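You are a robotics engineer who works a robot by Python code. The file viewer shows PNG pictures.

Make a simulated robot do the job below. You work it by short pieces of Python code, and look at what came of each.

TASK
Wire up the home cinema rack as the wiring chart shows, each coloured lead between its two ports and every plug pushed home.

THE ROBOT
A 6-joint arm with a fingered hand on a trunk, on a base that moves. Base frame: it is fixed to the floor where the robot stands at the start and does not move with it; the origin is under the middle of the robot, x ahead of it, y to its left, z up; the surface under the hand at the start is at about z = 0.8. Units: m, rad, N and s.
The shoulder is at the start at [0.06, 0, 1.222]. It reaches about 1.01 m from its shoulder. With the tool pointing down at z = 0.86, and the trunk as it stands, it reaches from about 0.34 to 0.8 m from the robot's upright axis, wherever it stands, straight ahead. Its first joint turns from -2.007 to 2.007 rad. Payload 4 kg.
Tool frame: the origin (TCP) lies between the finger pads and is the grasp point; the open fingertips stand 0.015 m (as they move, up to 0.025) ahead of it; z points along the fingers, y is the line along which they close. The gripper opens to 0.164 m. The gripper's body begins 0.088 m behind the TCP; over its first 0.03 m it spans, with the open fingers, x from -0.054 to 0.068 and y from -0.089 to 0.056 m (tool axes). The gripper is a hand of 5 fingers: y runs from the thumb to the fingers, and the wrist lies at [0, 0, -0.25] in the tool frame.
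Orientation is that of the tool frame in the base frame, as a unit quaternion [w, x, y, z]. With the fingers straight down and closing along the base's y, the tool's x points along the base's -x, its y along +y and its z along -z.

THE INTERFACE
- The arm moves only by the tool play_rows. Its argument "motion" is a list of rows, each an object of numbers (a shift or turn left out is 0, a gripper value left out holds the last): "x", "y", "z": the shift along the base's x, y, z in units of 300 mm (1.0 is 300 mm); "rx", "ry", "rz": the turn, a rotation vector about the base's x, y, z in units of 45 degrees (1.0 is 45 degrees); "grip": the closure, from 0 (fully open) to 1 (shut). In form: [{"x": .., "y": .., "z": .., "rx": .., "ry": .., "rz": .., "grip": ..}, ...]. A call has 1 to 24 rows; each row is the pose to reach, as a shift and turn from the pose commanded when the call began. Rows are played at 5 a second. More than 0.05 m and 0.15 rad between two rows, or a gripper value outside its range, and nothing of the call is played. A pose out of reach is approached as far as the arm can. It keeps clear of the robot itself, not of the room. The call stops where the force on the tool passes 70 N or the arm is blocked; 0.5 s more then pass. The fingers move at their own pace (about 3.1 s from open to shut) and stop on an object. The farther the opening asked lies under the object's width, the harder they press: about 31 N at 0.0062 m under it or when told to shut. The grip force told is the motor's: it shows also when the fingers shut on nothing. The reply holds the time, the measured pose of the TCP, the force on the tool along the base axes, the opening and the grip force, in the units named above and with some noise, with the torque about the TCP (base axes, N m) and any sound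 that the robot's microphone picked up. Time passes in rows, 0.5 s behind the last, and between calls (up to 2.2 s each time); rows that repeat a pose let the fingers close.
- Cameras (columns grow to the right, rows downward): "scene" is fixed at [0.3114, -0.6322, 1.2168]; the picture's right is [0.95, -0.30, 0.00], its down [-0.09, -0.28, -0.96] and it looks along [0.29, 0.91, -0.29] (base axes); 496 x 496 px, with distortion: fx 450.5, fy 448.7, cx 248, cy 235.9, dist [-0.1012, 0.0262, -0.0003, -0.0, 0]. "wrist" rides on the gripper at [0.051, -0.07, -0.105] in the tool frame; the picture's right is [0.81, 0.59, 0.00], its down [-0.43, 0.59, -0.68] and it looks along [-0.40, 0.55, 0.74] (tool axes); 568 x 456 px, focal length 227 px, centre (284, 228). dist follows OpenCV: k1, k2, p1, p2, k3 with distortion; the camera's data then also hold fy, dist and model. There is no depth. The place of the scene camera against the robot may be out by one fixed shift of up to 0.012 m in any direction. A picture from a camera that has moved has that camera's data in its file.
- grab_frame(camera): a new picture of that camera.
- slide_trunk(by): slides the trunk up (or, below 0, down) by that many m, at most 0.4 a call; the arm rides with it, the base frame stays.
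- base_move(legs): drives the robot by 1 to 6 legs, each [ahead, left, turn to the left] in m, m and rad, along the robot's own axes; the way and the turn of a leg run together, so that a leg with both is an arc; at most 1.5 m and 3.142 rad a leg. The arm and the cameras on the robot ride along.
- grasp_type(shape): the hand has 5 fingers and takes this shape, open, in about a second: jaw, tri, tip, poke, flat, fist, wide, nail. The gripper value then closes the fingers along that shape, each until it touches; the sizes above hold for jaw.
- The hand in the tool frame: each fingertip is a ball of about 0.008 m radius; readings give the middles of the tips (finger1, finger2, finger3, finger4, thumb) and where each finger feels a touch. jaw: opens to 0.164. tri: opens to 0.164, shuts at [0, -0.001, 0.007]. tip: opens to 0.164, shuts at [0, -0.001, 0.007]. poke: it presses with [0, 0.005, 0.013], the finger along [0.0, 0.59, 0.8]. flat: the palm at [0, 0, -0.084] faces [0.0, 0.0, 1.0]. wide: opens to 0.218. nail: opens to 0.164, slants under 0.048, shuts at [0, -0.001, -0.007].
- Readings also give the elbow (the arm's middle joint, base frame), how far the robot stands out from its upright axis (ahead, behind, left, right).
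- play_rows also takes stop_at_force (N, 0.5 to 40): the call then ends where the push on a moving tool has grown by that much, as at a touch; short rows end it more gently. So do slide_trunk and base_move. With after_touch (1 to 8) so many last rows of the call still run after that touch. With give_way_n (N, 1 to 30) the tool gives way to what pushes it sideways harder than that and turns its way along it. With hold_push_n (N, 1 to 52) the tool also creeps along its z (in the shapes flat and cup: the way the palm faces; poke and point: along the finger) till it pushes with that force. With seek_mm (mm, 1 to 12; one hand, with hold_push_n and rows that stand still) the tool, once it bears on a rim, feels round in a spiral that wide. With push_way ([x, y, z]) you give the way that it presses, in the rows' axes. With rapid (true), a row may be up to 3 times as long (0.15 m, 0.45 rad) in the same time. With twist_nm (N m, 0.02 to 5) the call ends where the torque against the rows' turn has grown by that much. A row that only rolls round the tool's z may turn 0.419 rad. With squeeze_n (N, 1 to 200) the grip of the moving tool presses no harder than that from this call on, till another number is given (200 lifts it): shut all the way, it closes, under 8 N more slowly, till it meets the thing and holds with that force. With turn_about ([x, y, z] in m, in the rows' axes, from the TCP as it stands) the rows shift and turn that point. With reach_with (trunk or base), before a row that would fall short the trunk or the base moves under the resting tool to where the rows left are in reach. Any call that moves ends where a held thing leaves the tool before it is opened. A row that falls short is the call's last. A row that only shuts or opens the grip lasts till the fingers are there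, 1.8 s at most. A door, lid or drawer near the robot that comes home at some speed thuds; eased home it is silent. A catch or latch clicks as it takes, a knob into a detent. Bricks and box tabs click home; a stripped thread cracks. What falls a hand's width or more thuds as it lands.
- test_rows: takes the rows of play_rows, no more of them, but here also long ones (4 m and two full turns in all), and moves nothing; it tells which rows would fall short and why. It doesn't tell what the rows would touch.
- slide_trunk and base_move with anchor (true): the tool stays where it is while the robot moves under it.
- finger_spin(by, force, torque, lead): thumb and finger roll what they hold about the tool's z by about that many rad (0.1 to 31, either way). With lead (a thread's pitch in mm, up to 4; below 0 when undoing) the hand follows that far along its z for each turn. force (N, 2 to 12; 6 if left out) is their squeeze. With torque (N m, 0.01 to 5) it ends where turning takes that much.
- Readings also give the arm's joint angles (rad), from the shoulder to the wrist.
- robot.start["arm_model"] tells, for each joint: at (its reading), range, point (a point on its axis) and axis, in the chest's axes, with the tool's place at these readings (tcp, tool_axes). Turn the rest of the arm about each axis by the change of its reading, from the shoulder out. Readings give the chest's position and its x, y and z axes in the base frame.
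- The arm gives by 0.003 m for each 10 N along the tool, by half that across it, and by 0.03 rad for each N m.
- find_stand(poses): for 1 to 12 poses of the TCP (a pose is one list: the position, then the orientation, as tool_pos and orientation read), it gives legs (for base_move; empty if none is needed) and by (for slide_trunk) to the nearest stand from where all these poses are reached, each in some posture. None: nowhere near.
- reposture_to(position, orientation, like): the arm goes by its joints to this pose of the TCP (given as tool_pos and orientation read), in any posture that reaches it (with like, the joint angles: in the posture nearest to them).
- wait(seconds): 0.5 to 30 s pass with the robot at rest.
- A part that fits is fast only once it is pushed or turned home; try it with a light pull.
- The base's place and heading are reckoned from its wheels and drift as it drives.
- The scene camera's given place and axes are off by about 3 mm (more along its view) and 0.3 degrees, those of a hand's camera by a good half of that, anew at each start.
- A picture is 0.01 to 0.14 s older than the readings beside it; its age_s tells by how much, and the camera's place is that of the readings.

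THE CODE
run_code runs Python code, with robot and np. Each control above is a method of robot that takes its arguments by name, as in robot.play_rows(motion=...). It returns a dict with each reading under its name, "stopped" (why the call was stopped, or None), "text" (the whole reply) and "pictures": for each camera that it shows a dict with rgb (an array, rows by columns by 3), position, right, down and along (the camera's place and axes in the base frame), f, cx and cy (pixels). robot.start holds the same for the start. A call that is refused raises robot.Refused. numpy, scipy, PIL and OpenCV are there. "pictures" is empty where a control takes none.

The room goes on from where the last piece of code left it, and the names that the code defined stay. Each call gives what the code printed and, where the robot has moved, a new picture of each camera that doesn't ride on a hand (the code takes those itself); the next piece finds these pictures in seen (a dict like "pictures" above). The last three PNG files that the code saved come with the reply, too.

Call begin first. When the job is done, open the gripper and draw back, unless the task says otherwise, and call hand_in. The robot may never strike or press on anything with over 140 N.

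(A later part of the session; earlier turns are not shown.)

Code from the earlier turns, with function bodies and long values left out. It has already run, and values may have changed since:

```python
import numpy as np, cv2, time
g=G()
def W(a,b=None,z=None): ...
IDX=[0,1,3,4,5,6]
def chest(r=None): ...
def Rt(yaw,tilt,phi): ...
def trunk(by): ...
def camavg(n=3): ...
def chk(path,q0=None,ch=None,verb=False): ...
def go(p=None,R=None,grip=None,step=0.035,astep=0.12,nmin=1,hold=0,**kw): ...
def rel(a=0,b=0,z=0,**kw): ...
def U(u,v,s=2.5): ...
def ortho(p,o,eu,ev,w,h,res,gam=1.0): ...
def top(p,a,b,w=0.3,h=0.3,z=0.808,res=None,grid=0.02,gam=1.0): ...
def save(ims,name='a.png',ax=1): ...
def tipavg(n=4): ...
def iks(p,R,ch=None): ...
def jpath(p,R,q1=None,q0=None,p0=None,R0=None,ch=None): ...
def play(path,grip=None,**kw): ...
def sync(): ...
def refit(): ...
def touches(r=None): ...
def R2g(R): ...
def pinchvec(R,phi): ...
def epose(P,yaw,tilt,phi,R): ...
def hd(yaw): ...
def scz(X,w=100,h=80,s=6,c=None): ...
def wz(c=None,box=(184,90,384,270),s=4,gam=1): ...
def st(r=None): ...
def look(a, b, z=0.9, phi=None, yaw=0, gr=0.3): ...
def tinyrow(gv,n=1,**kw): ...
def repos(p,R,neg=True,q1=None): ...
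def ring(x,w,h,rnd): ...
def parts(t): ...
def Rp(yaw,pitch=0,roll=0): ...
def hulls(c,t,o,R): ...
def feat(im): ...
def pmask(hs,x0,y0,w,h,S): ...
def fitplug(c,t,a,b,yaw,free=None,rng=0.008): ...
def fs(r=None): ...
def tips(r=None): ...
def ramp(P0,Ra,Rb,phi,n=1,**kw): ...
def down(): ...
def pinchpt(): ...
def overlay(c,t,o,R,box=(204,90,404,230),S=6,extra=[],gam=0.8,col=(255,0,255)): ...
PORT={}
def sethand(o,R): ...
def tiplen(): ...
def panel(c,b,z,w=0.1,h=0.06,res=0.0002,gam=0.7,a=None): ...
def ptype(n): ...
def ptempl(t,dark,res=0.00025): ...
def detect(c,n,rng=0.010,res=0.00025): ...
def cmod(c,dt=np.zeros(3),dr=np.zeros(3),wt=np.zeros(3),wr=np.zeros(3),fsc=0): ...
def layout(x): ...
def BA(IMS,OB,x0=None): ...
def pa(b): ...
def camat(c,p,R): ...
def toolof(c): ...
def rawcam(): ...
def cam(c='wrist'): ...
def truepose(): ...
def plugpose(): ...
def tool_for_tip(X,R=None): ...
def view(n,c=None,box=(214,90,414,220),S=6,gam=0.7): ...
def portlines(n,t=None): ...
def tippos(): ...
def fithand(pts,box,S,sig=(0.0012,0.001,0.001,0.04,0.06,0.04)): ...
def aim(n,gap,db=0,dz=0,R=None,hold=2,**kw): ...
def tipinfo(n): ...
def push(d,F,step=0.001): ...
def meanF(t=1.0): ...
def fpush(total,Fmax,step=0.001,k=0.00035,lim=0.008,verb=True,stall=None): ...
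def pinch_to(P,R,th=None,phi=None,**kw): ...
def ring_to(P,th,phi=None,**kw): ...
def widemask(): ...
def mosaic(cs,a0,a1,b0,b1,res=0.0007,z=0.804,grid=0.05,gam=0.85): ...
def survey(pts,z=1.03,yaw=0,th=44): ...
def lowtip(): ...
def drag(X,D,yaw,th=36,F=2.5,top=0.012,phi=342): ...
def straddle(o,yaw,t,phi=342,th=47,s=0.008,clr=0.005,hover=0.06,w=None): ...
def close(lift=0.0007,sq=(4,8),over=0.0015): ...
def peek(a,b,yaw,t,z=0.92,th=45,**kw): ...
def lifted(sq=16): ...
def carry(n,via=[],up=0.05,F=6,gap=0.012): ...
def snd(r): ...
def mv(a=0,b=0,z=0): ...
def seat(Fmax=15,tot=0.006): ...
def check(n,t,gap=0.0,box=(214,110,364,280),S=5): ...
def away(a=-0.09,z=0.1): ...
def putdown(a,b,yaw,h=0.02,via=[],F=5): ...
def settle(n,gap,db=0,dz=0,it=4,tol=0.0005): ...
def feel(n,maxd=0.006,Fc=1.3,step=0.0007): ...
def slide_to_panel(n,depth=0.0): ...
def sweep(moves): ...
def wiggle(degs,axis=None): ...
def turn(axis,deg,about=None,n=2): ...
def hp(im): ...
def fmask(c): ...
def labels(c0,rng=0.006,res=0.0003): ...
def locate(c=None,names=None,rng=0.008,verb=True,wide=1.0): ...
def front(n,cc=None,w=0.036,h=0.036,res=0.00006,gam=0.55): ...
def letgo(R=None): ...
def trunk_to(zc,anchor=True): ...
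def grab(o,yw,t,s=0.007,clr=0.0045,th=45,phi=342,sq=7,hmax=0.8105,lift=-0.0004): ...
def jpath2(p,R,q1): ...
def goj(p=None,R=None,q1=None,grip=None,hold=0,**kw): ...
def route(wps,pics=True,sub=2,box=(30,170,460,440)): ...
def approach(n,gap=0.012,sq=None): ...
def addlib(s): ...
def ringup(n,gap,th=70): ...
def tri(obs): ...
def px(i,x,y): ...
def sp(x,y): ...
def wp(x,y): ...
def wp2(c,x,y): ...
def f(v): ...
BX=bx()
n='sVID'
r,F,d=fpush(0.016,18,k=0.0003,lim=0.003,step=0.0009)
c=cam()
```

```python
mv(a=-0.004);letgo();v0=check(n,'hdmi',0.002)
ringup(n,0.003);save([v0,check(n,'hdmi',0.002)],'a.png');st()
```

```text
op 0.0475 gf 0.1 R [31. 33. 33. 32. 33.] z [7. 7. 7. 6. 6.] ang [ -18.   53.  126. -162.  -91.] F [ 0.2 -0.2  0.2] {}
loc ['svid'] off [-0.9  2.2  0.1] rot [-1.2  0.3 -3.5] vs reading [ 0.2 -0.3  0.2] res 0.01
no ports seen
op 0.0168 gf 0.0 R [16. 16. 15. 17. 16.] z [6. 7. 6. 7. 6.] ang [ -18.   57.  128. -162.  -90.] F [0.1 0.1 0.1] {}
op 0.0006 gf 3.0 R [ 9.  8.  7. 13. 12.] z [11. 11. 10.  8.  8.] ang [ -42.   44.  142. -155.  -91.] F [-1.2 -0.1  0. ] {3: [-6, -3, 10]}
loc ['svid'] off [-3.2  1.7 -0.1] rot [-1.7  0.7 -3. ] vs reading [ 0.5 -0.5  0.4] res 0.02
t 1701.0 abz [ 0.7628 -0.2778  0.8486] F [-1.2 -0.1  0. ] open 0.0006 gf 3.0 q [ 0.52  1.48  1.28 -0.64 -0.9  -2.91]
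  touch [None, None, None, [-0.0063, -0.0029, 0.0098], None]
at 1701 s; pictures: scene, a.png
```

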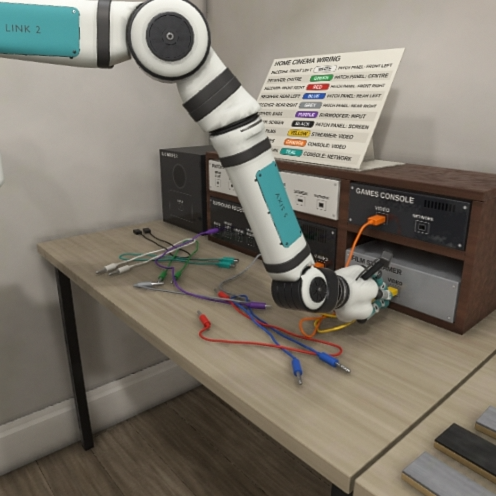

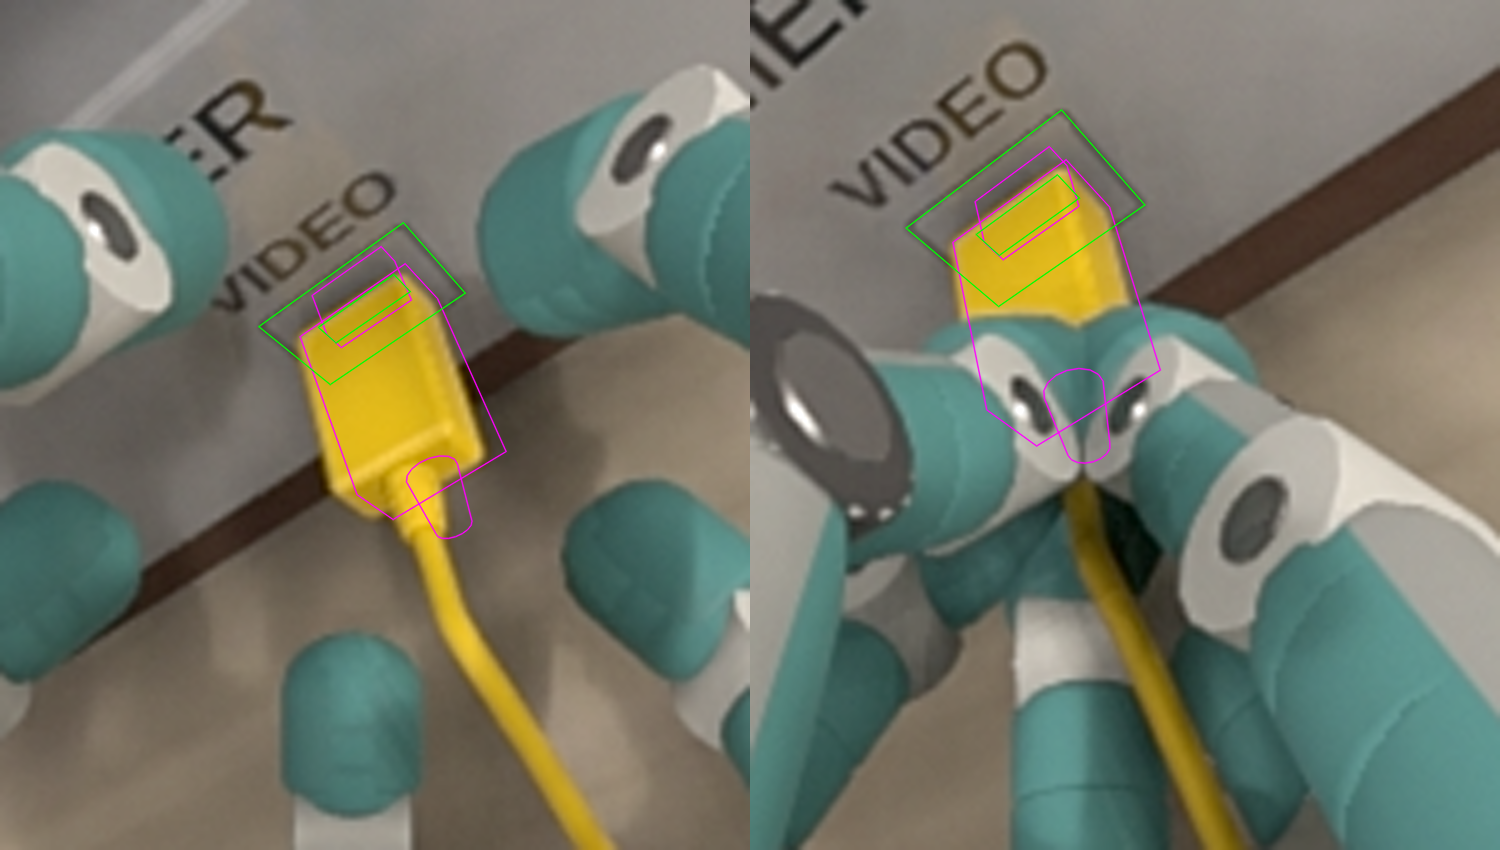

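```python
addlib('''
def home(n,t,Fmax=24,lim=0.0012):
    r,F,d=fpush(0.016,Fmax,lim=lim,k=.00012)
    ok='snap' in str(snd(r))
    if ok:
        fpush(0.006,17,lim=0.001,k=0.0001);fs();save([unring(n,t)],'a.png')
    else: fs();save([check(n,t)],'a.png')
    return ok
''')
home(n,'hdmi')
```

```text
1:6.9/-0.7/0.7 2:8.5/-0.7/0.7 3:8.9/-0.4/0.5snap lat [-0.2  0.2]
1:9.7/-0.9/0.3 2:11.6/-0.8/0.1 3:13.2/-1.1/0.2 4:13.6/-1.2/-0.1 5:16.2/-1.3/0.6 6:17.8/0.1/0.6 lat [-0.5  0.1]
op 0.0 gf 3.2 R [ 8.  7.  8. 13. 12.] z [11. 12. 10.  8.  8.] ang [ -42.   52.  148. -155.  -91.] F [-17.8   0.1   0.6] {0: [4, -6, 14], 3: [-5, -5, 12]}
loc ['svid'] off [-0.8  1.2 -1.6] rot [-2.3  1.4 -2.5] vs reading [ 0.3 -0.3  0.2] res 0.01
at 1717 s; pictures: scene, a.png
```

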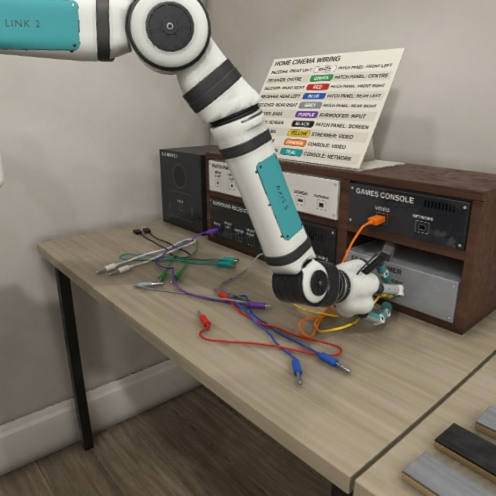

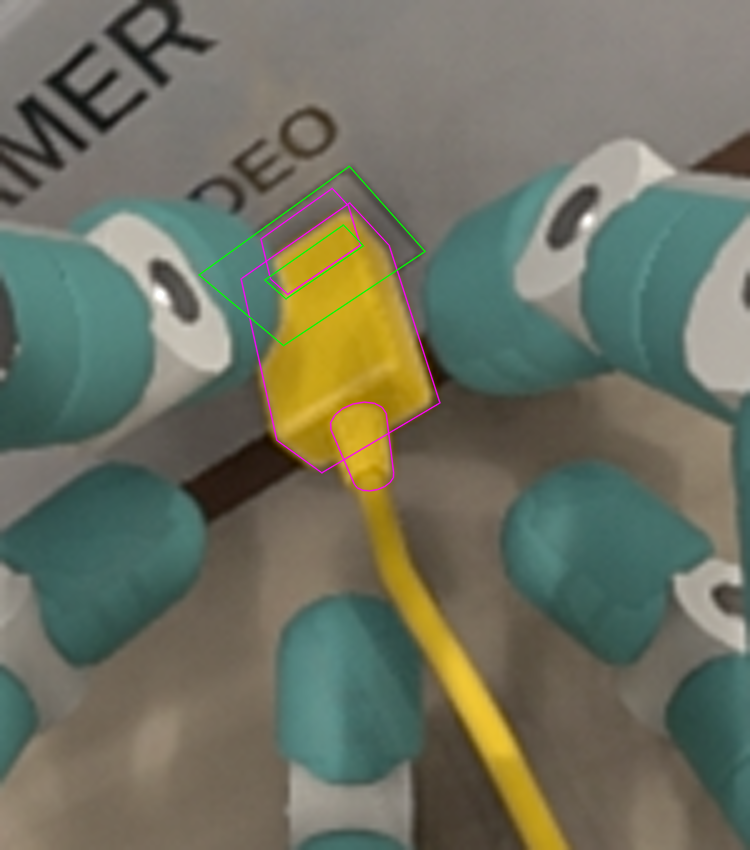

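```python
addlib('''
def away(a=-0.09,z=0.1,b=0):
    rel(a=-0.012,z=0.02,step=0.01,stop_at_force=4)
    p=g.p+W(a,b,z);p[2]=min(p[2],1.06);r=go(p,Rt(0,45,g.phi),stop_at_force=5);st();return not r['stopped']
''')
away(b=-0.03);go(W(0.55,-0.25,1.06),Rt(10,45,270));repos(W(0.58,0.0,1.05),Rt(0,45,342));st()
o,yw=peek(0.72,0.155,-55,'rj',z=0.93,th=40);v=g.vis;c=g.c
o2,yw2=fitplug(c,'rj',0.748,0.178,-55)
save([v,g.vis,top(c,0.72,0.18,w=0.2,h=0.2,z=0.806)],'a.png');st()
```

```text
t 1724.6 abz [ 0.66   -0.3097  0.9801] F [ 0.1  0.3 -1.5] open 0.039 gf 0.0 q [ 0.62  0.88  1.77 -1.17 -0.47 -2.49]
t 1733.5 abz [ 0.5791 -0.0009  1.0496] F [ 0.5 -0.1  0.3] open 0.039 gf 0.1 q [-0.01  0.45  2.4   0.01 -0.5   1.88]
fit rj rear [0.7087 0.1717 0.8065] yaw -60.1 q 0.92 {}
fit rj rear [0.736  0.192  0.8065] yaw -53.6 q 0.94 {}
t 1736.4 abz [0.7244 0.1467 0.9287] F [-0.1  0.4  0.2] open 0.1126 gf 0.1 q [-0.46  1.18  1.25  2.15 -0.87  0.88]
at 1736 s; pictures: scene, a.png
```

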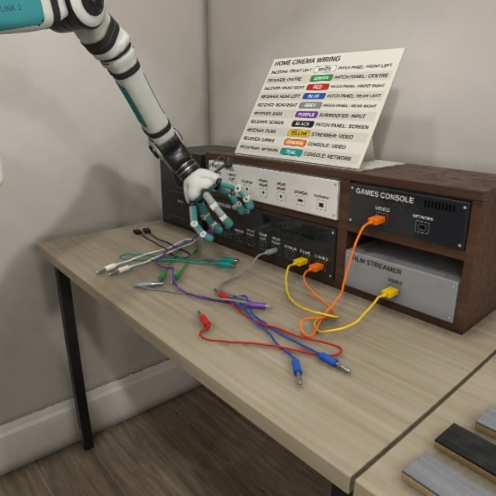

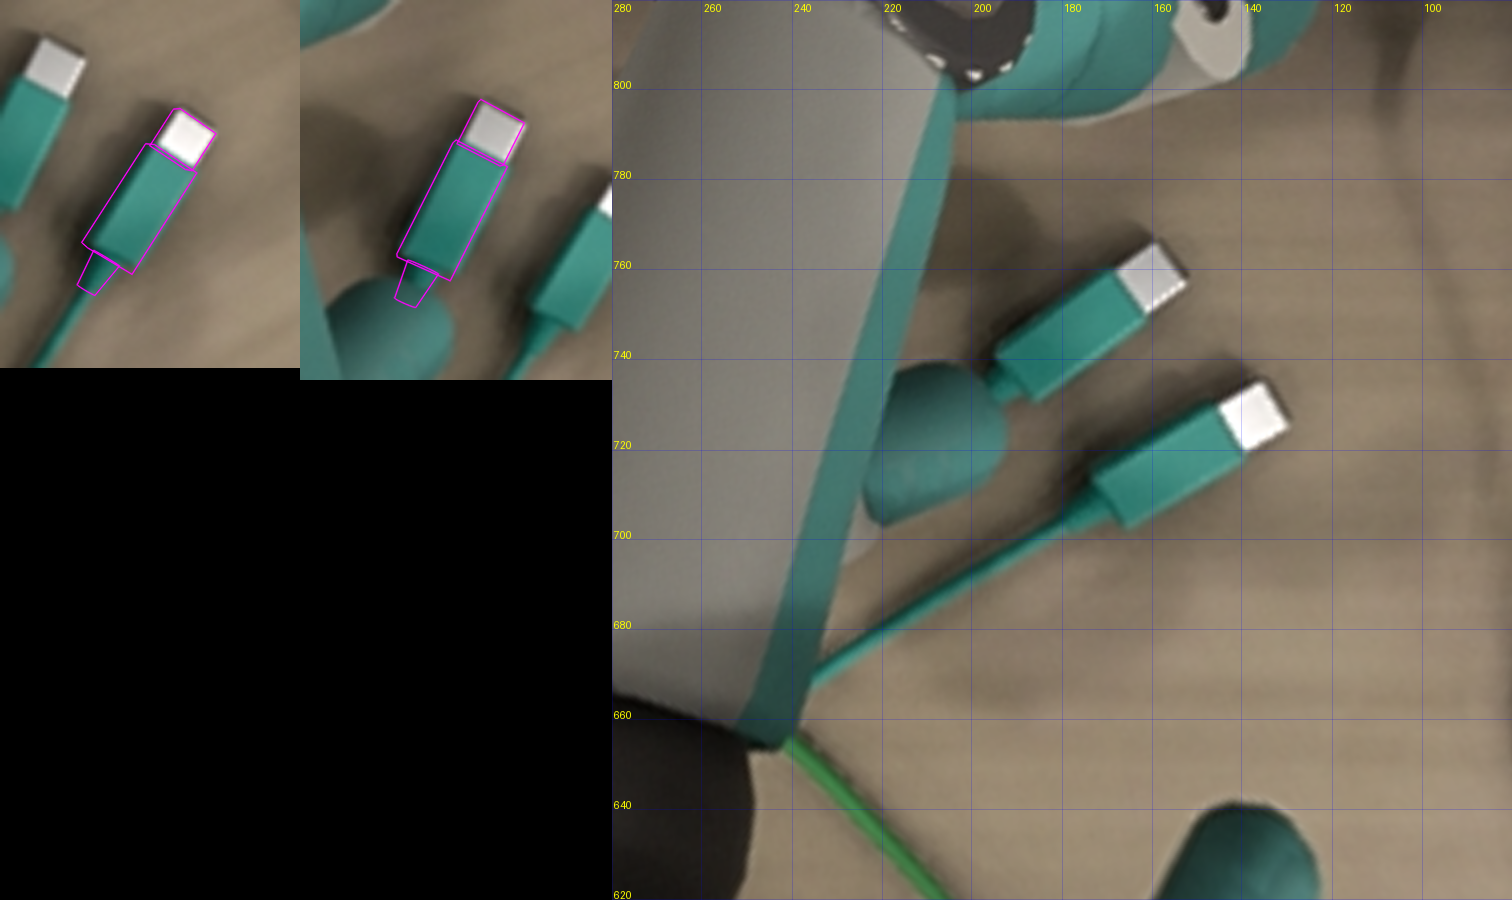

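```python
for zc in (1.30,1.42):
    ch=(np.array([0.0015,0.0006,zc]),chest()[1])
    for nm in ['pNET','cNET','pSCREEN','pRR','pFR','pC','pFL','pRL','sub']:
        P=W(PORT[nm])+W(-0.03,0,0.011);print(zc,nm,[q[IDX].round(2).tolist() for q in iks(P,Rt(0,45,342),ch) if q[5]<0][:1])
BX=(234,120,344,270)
ok=grab(o,yw,'rj',sq=9,clr=0.003,s=0.006);st();save([g.v0,g.v1],'a.png')
```

```text
1.3 pNET [[0.12, 0.89, 1.66, -0.44, -0.21, 2.23]]
1.3 cNET []
1.3 pSCREEN [[-0.0, 0.88, 1.68, -0.03, -0.2, 1.91]]
1.3 pRR [[-0.12, 0.88, 1.66, 0.38, -0.21, 1.58]]
1.3 pFR [[-0.23, 0.91, 1.62, 0.79, -0.22, 1.27]]
1.3 pC [[-0.34, 0.94, 1.54, 1.16, -0.25, 0.98]]
1.3 pFL [[-0.44, 0.99, 1.44, 1.48, -0.3, 0.72]]
1.3 pRL [[-0.53, 1.06, 1.29, 1.76, -0.37, 0.5]]
1.3 sub []
1.42 pNET [[0.12, 1.17, 1.51, -0.28, -0.33, 2.06]]
1.42 cNET [[0.52, 1.32, 1.14, -1.48, -0.37, 2.97]]
1.42 pSCREEN [[-0.0, 1.16, 1.53, -0.02, -0.33, 1.9]]
1.42 pRR [[-0.12, 1.17, 1.51, 0.24, -0.33, 1.73]]
1.42 pFR [[-0.23, 1.18, 1.46, 0.52, -0.32, 1.55]]
1.42 pC [[-0.34, 1.21, 1.39, 0.83, -0.32, 1.32]]
1.42 pFL [[-0.44, 1.26, 1.27, 1.17, -0.33, 1.05]]
1.42 pRL [[-0.53, 1.33, 1.11, 1.52, -0.36, 0.76]]
1.42 sub []
STOP: stopped in row 8: the force on the tool changed by as much as was asked; the commanded pose now lies on the row's line, as far along as the tool got
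pinch height 0.8188
op 0.0459 gf 0.1 R [31. 30. 29. 29. 30.] z [6. 6. 6. 5. 6.] ang [ -19.   53.  128. -163.  -89.] F [ 0.8  0.2 -0.3] {3: [-39, -15, 6]}
TOO HIGH
t 1743.0 abz [0.718  0.1565 0.841 ] F [ 0.8  0.2 -0.3] open 0.0459 gf 0.1 q [-0.51  1.46  0.98  2.13 -0.98  1.01]
  touch [None, None, None, [-0.039, -0.0148, 0.0063], None]
at 1743 s; pictures: scene, a.png
```

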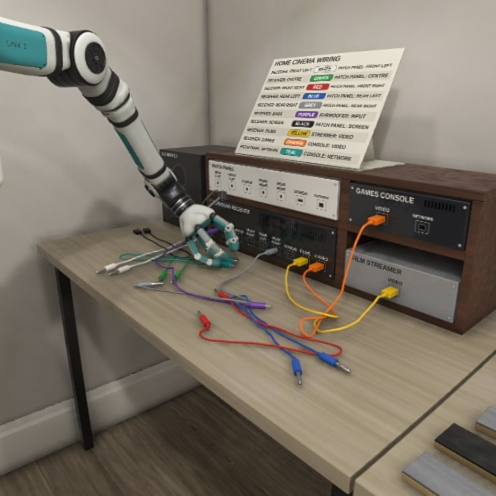

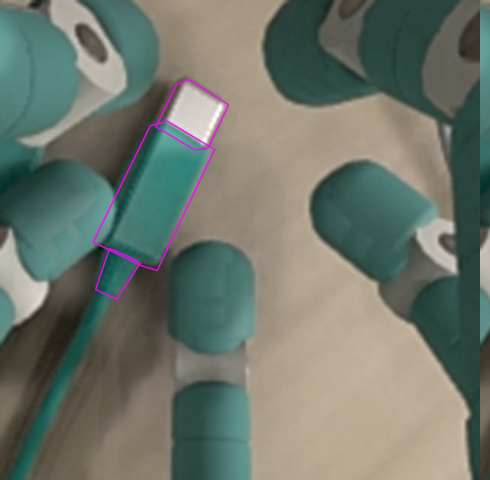

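```python
addlib('''
def slide(o,yw,t,da,db,dyaw=0,phi=342):
    straddle(o,yw,t,s=-0.0105,w=0.006,clr=0.0035,th=45,phi=phi);h=down();g.v0=overlay(cam(),t,o,Rp(yw),(214,150,374,310),3)
    if h>0.8115: print('TOO HIGH');rel(z=0.03);return False
    close(sq=None,over=0.0005);v=pinchpt();P=g.p+g.R@v+W(da,db,0.0005);R1=Rt(yw+dyaw,45,phi)
    go(P-R1@v,R1,step=0.008,astep=0.05,hold=2);fs();P=g.p+g.R@v
    ramp(P+[0,0,0.001],np.hypot(*v[:2])/0.809,g.Ro,phi,n=1);rel(z=0.035,step=0.01);return True
''')
rel(z=0.03)
if slide(o,yw,'rj',-0.022,-0.035,10):
    v0=g.v0;o,yw=peek(0.695,0.125,-50,'rj',z=0.92,th=42);save([v0,g.vis,top(g.c,0.70,0.14,w=0.2,h=0.2,z=0.806,res=0.0003)],'a.png')
```

```text
STOP: stopped in row 14: the force on the tool changed by as much as was asked; the commanded pose now lies on the row's line, as far along as the tool got
pinch height 0.8085
op 0.0338 gf 0.0 R [24. 25. 25. 24. 25.] z [6. 6. 7. 7. 5.] ang [ -16.   53.  125. -161.  -90.] F [ 0.1 -0.8  0.9] {}
op 0.0158 gf 0.1 R [16. 15. 15. 16. 16.] z [7. 6. 7. 6. 7.] ang [ -20.   56.  125. -165.  -90.] F [0.1 0.4 0.2] {}
op 0.0148 gf 0.1 R [16. 15. 16. 15. 16.] z [7. 6. 6. 7. 7.] ang [ -20.   56.  125. -167.  -90.] F [-0.1  0.4 -0.3] {}
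fit rj rear [0.6873 0.1383 0.8065] yaw -58.5 q 0.93 {}
at 1760 s; pictures: scene, a.png
```

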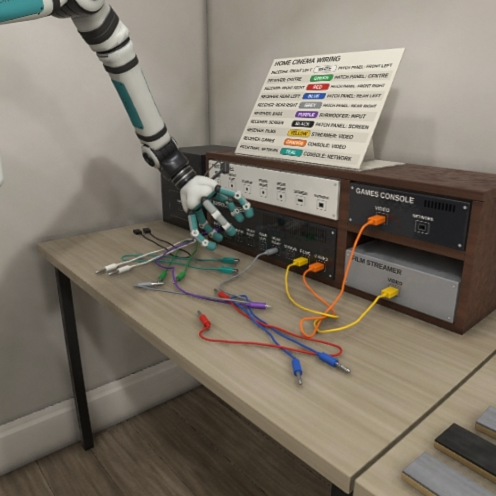

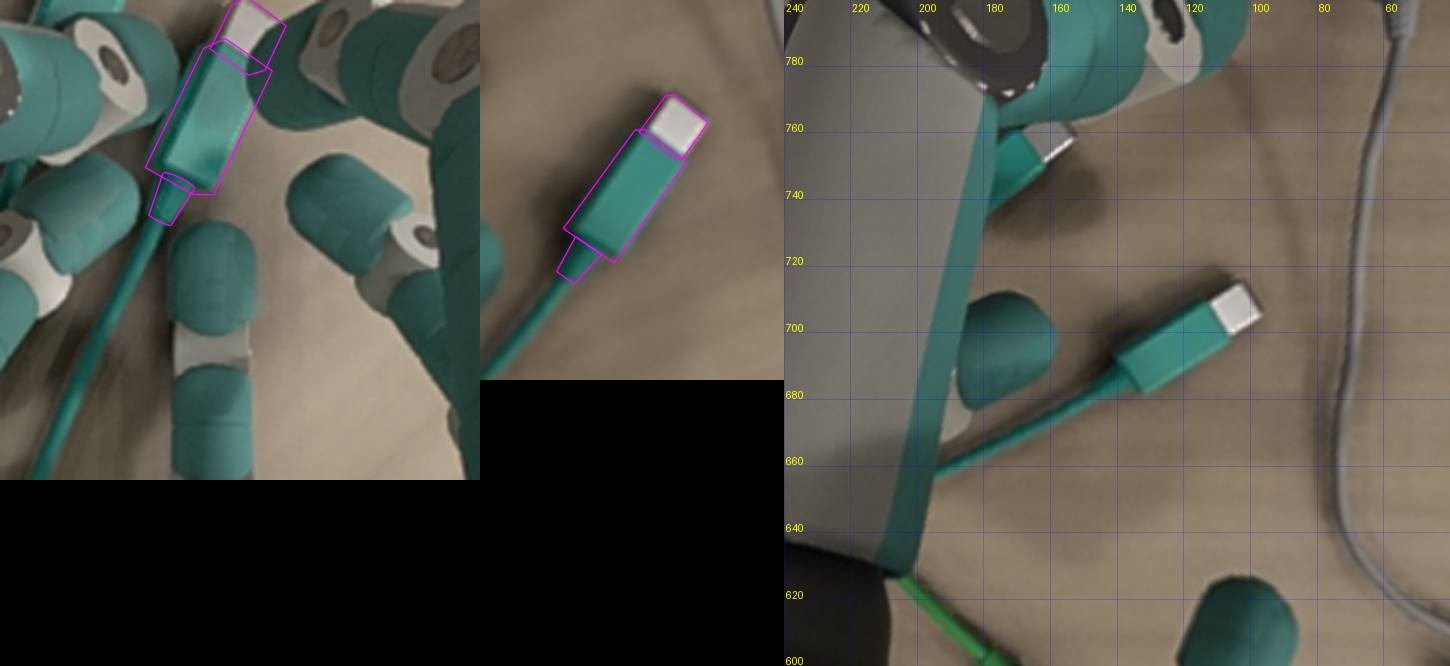

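```python
ok=grab(o,yw,'rj',sq=9,clr=0.004,s=0.006);save([g.v0,g.v1],'b.png')
if ok:
    route([(0.67,0.02,0.87,-40),(0.65,-0.07,0.93,-15),(0.68,-0.072,1.01,0)],box=(60,170,420,400));fs()
```

```text
STOP: stopped in row 14: the force on the tool changed by as much as was asked; the commanded pose now lies on the row's line, as far along as the tool got
pinch height 0.8080
op 0.0491 gf 0.1 R [31. 32. 30. 32. 32.] z [6. 7. 6. 6. 6.] ang [ -18.   56.  125. -162.  -90.] F [0.4 0.  2.4] {2: [-25, 28, 11], 3: [-37, -7, 10]}
op 0.0369 gf 2.0 R [23. 23. 23. 23. 26.] z [5. 5. 4. 5. 6.] ang [ -19.   53.  123. -157.  -92.] F [ 0.7 -0.4  2.5] {2: [-15, 14, 5], 3: [-44, -13, -3]}
op 0.0361 gf 2.0 R [23. 23. 21. 23. 26.] z [5. 5. 6. 5. 6.] ang [ -19.   53.  125. -157.  -92.] F [ 0.9 -0.4  2.1] {2: [-15, 13, 6], 3: [-44, -12, -2]}
op 0.0357 gf 3.7 R [20. 20. 21. 22. 23.] z [4. 4. 5. 5. 5.] ang [ -19.   53.  121. -156.  -91.] F [ 0.1 -0.   1.5] {2: [-13, 11, 5], 3: [-18, -4, 4]}
op 0.0319 gf 8.8 R [12. 12. 17. 18. 18.] z [1. 1. 4. 3. 3.] ang [ -17.   52.  114. -146.  -88.] F [-0.7  0.4 -0.4] {2: [-7, 10, 3], 3: [-13, -4, 3]}
(0.67, 0.02, 0.87) F [-0.3  0.3  0. ] op 0.0319 [2, 3] 
(0.65, -0.07, 0.93) F [ 0.6  0.9 -0.7] op 0.0319 [2, 3] 
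(0.68, -0.072, 1.01) F [ 0.1 -0.2 -0.4] op 0.0319 [2, 3] 
op 0.0319 gf 9.1 R [12. 12. 17. 18. 18.] z [1. 1. 4. 3. 3.] ang [ -17.   52.  114. -146.  -88.] F [ 0.1 -0.2 -0.4] {2: [-7, 10, 3], 3: [-13, -4, 2]}
at 1796 s; pictures: scene, b.png, a.png
```

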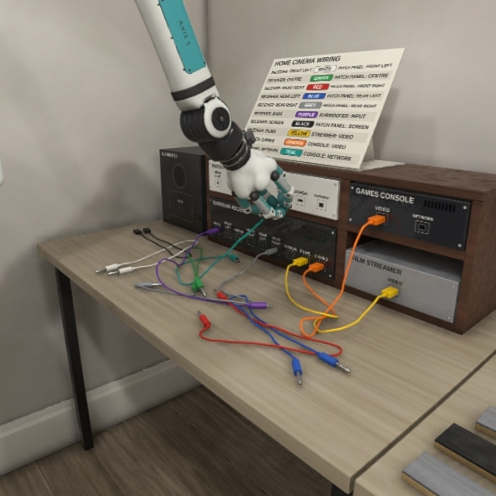

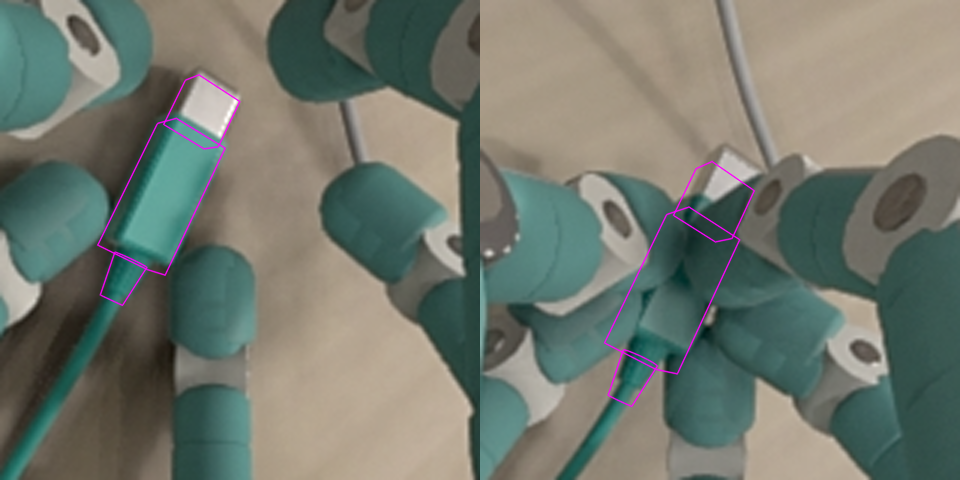

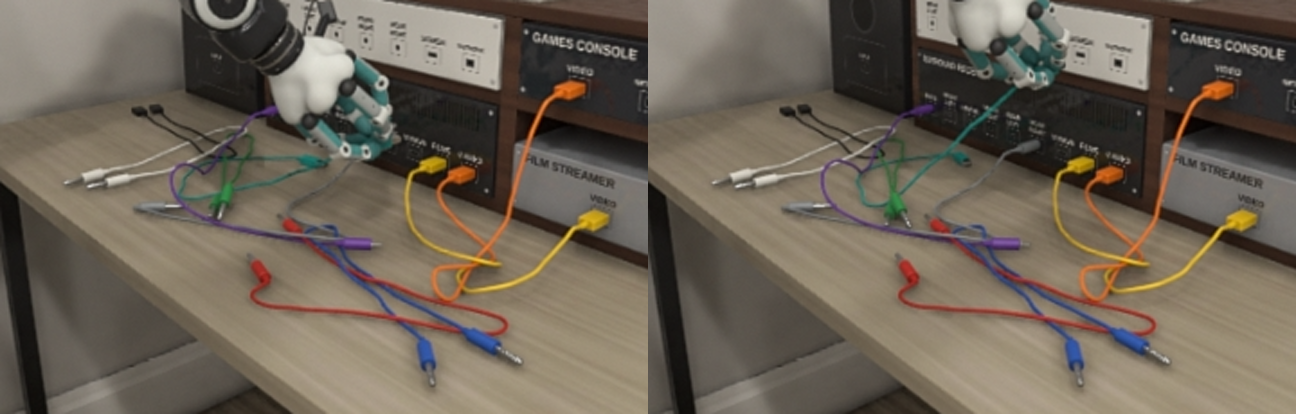

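```python
trunk_to(1.42);n='pNET';approach(n,0.010);fs()
```

```text
loc ['pSCREEN', 'pNET'] off [ 0.  -0.5 -1. ] rot [ 4.   4.7 -2.6] vs reading [1.4 0.1 0.3] res 0.04
loc ['pSCREEN', 'pscreen', 'pnet'] off [-0.2 -0.1 -0.7] rot [ 2.8  4.3 -4.4] vs reading [ 0.4 -1.2 -0.5] res 0.08
tip rel. port mm [-10.2   0.3   0.3] yaw -0.5 pitch 0.0
t 1806.0 abz [ 0.7777 -0.0727  1.0065] F [ 0.2 -0.1 -0.1] open 0.0319 gf 8.9 q [ 0.12  1.14  1.57 -0.24 -0.36  2.02]
  touch [None, None, [-0.0071, 0.0104, 0.0027], [-0.0127, -0.0043, 0.003], None]
op 0.0319 gf 8.9 R [12. 12. 17. 18. 18.] z [1. 1. 4. 3. 3.] ang [ -17.   52.  114. -146.  -88.] F [ 0.2 -0.1 -0.1] {2: [-7, 10, 3], 3: [-13, -4, 3]}
at 1806 s; pictures: scene, a.png
```

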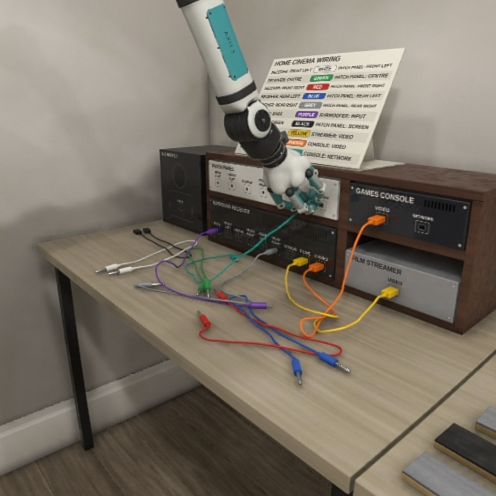

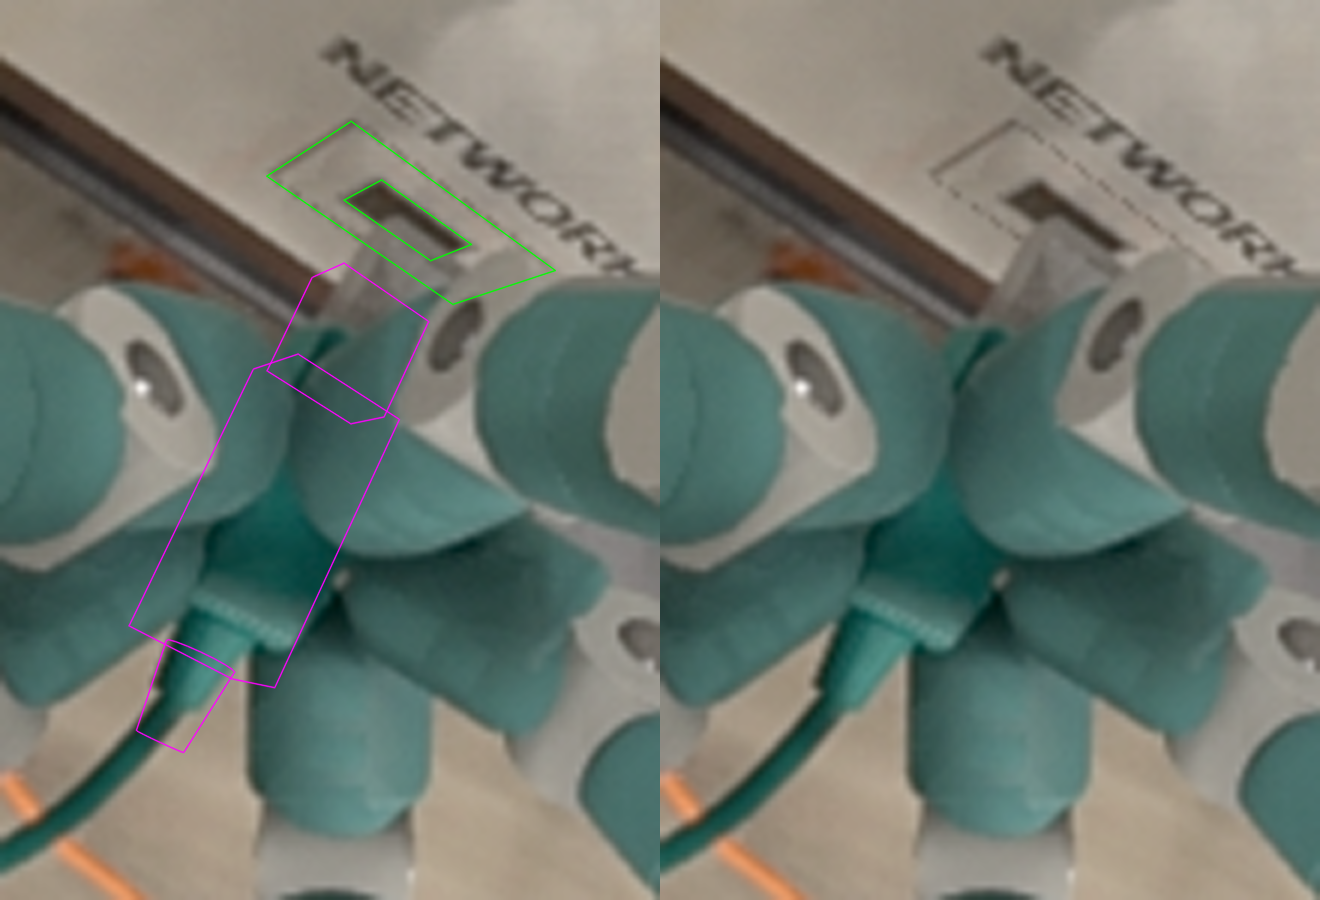

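```python
SG2=(0.004,0.001,0.0001,0.03,0.02,0.08)
fithand([((.044,.00585,.004),397,217),((0,-.00675,.006),291,652),((-.010,0,0),178,700)],BX[:2],6,sig=SG2)
settle(n,0.004);c=cam();v0=view(n,c,BX,6)
d,F=feel(n)
save([v0,view(n,g.c,BX,6),front(n,gam=0.9)],'a.png');fs()
```

```text
shift mm [ 5.3 -0.6  0.1] roll,down,left deg [ 1.2 -4.4 -2. ] res [-0.9  1.5  0.6 -0.5 -0.  -1. ]
tip rel. port mm [-4.   0.1 -0.1] yaw -0.2 pitch 0.1
-1.2:0.0/0.3/-0.2 -0.5:0.1/0.1/-0.3 0.2:0.1/0.5/-0.3 0.9:1.1/0.3/-0.3 1.6:1.1/0.5/-0.3 2.3:2.5/0.1/-0.3
loc ['pSCREEN', 'pscreen', 'pnet'] off [-1.9  0.6 -1.2] rot [3.  2.4 0.7] vs reading [0.4 1.3 0.3] res 0.06
tip rel. port mm [ 0.6  0.9 -0.5] yaw -0.2 pitch 0.1
op 0.0319 gf 8.8 R [12. 12. 17. 18. 18.] z [1. 1. 4. 3. 3.] ang [ -17.   52.  114. -146.  -88.] F [-2.5  0.1 -0.4] {2: [-7, 10, 2], 3: [-14, -4, 3]}
at 1821 s; pictures: scene, a.png
```

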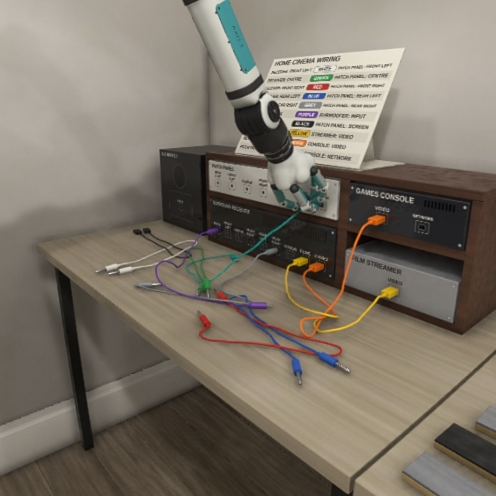

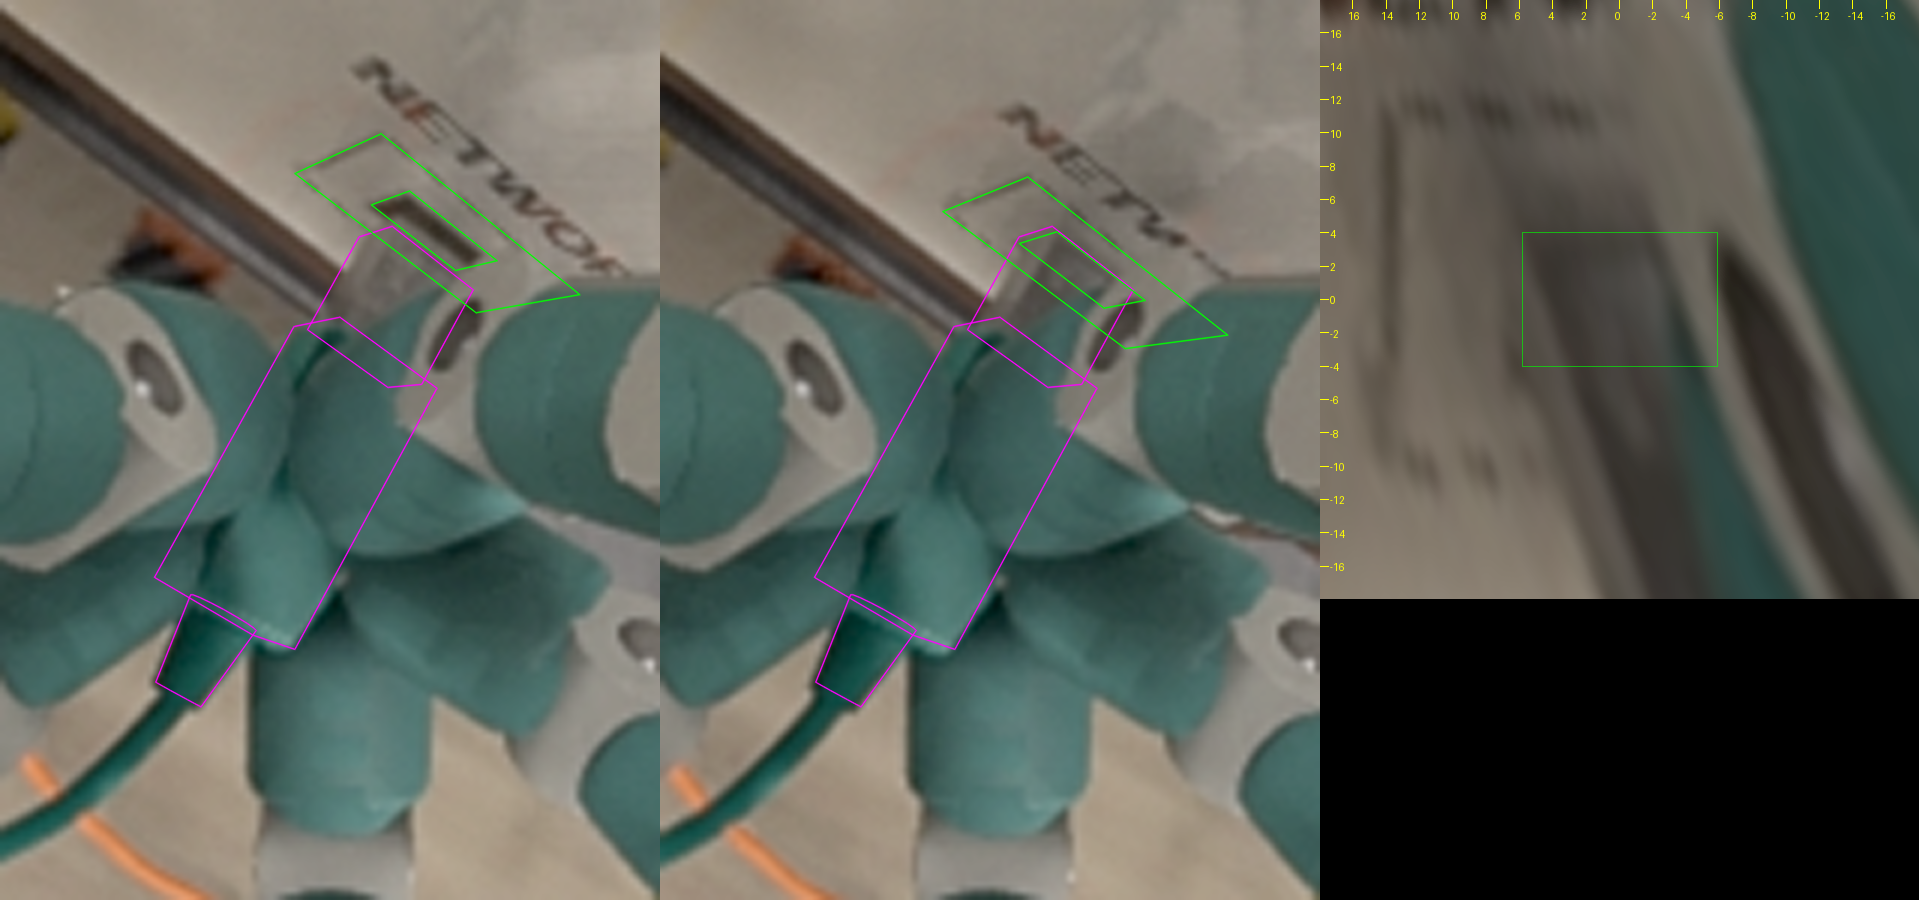

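```python
sweep([(-0.5,0,0.3)])
r,F,d=fpush(0.007,7,k=0.0003,lim=0.0015,step=0.0008)
c=cam();locate(c);tipinfo(n);save([view(n,c,BX,6),front(n,gam=0.9)],'a.png');fs()
```

```text
-0.5,+0.0,+0.3:2.3/0.4/-0.2
1:2.4/0.4/-0.4 2:4.6/0.6/-0.2 2:5.1/0.7/0.1 3:5.8/-0.3/-0.3 4:6.8/0.0/-0.0 5:6.8/0.1/-0.3 6:6.5/0.3/-0.2 6:7.1/-0.2/-0.4 lat [ 0.5 -0.1]
loc ['pSCREEN'] off [-4.7  0.1 -0.9] rot [2.6 2.3 1.8] vs reading [ 0.5 -0.   0.2] res 0.00
tip rel. port mm [3.7 0.9 0. ] yaw -0.1 pitch 0.1
op 0.0317 gf 9.1 R [12. 12. 17. 18. 18.] z [1. 1. 2. 3. 3.] ang [ -17.   58.  112. -151.  -88.] F [-7.1 -0.2 -0.4] {2: [-9, 10, 4], 3: [-14, -4, 3]}
at 1835 s; pictures: scene, a.png
```

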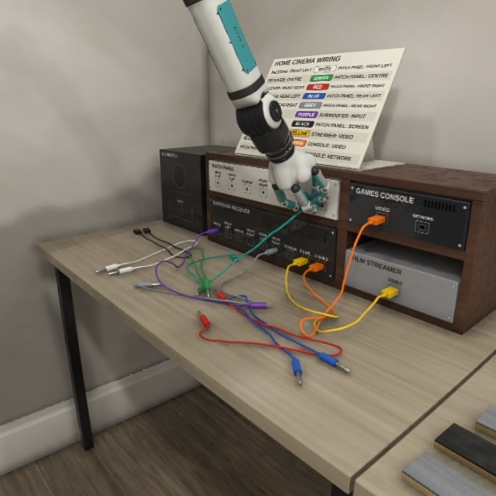

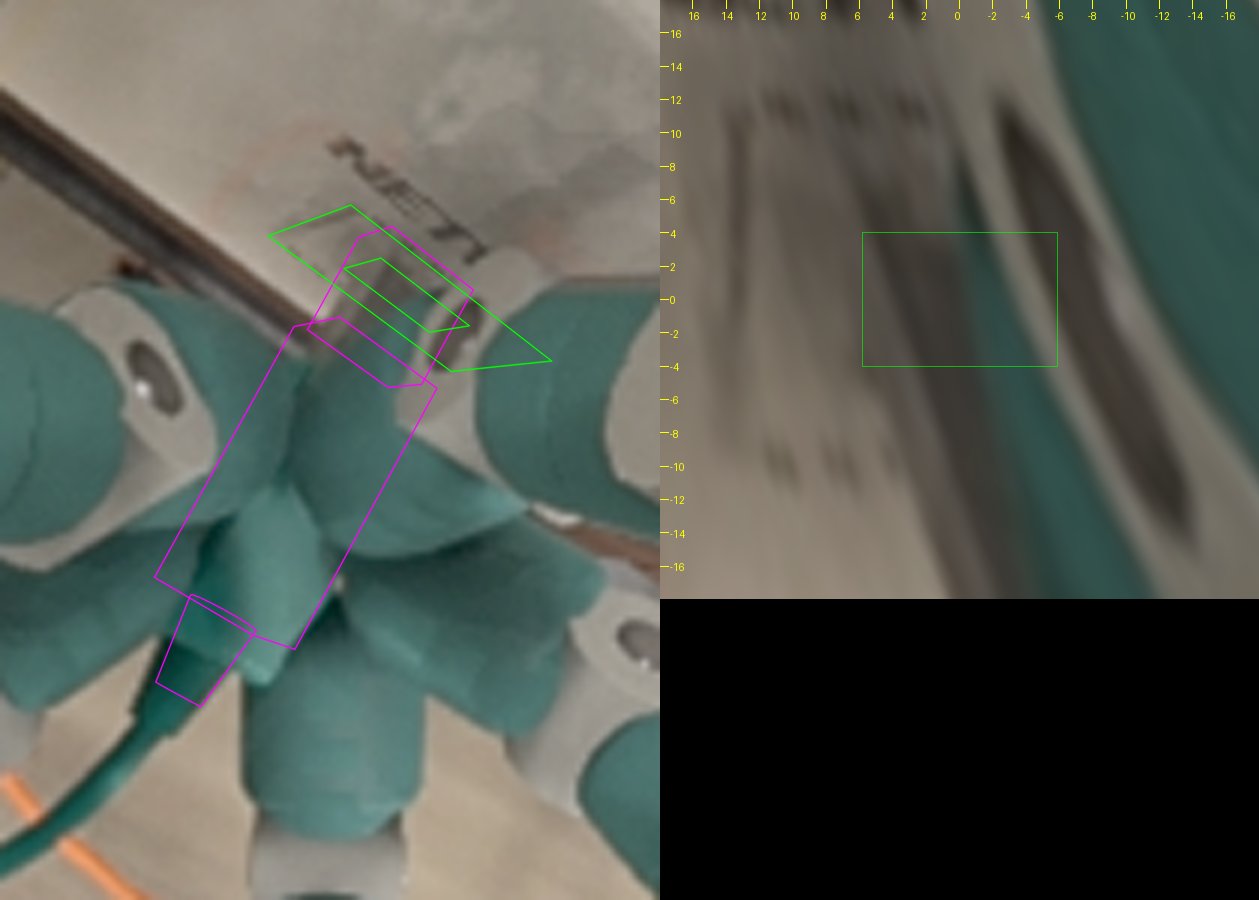

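```python
sweep([(-2.5,0,0),(-1.0,0,0),(0,0,-0.8),(0,0,-0.8),(0,0,-0.8),(0.7,0,0)])
c=cam();locate(c);tipinfo(n);save([view(n,c,BX,6),wz(c,(274,140,324,200),15,1.0),front(n,gam=0.9)[:,50:550]],'a.png');fs()
```

```text
-2.5,+0.0,+0.0:3.5/0.5/-0.4  -1.0,+0.0,+0.0:2.7/0.1/-0.4  +0.0,+0.0,-0.8:2.4/0.5/-0.4  +0.0,+0.0,-0.8:2.4/0.5/-0.2  +0.0,+0.0,-0.8:2.1/0.3/-0.2  +0.7,+0.0,+0.0:2.2/0.1/-0.4
loc ['pSCREEN', 'pscreen', 'pnet'] off [-2.4 -0.2 -0.5] rot [4.2 1.  3. ] vs reading [ 0.6  0.3 -0.5] res 0.26
tip rel. port mm [ 3.2  0.7 -1.9] yaw -0.0 pitch 0.2
op 0.0317 gf 9.2 R [12. 12. 17. 20. 18.] z [1. 1. 2. 4. 3.] ang [ -17.   58.  112. -146.  -88.] F [-2.2  0.1 -0.4] {2: [-9, 10, 3], 3: [-14, -4, 3]}
at 1846 s; pictures: scene, a.png
```

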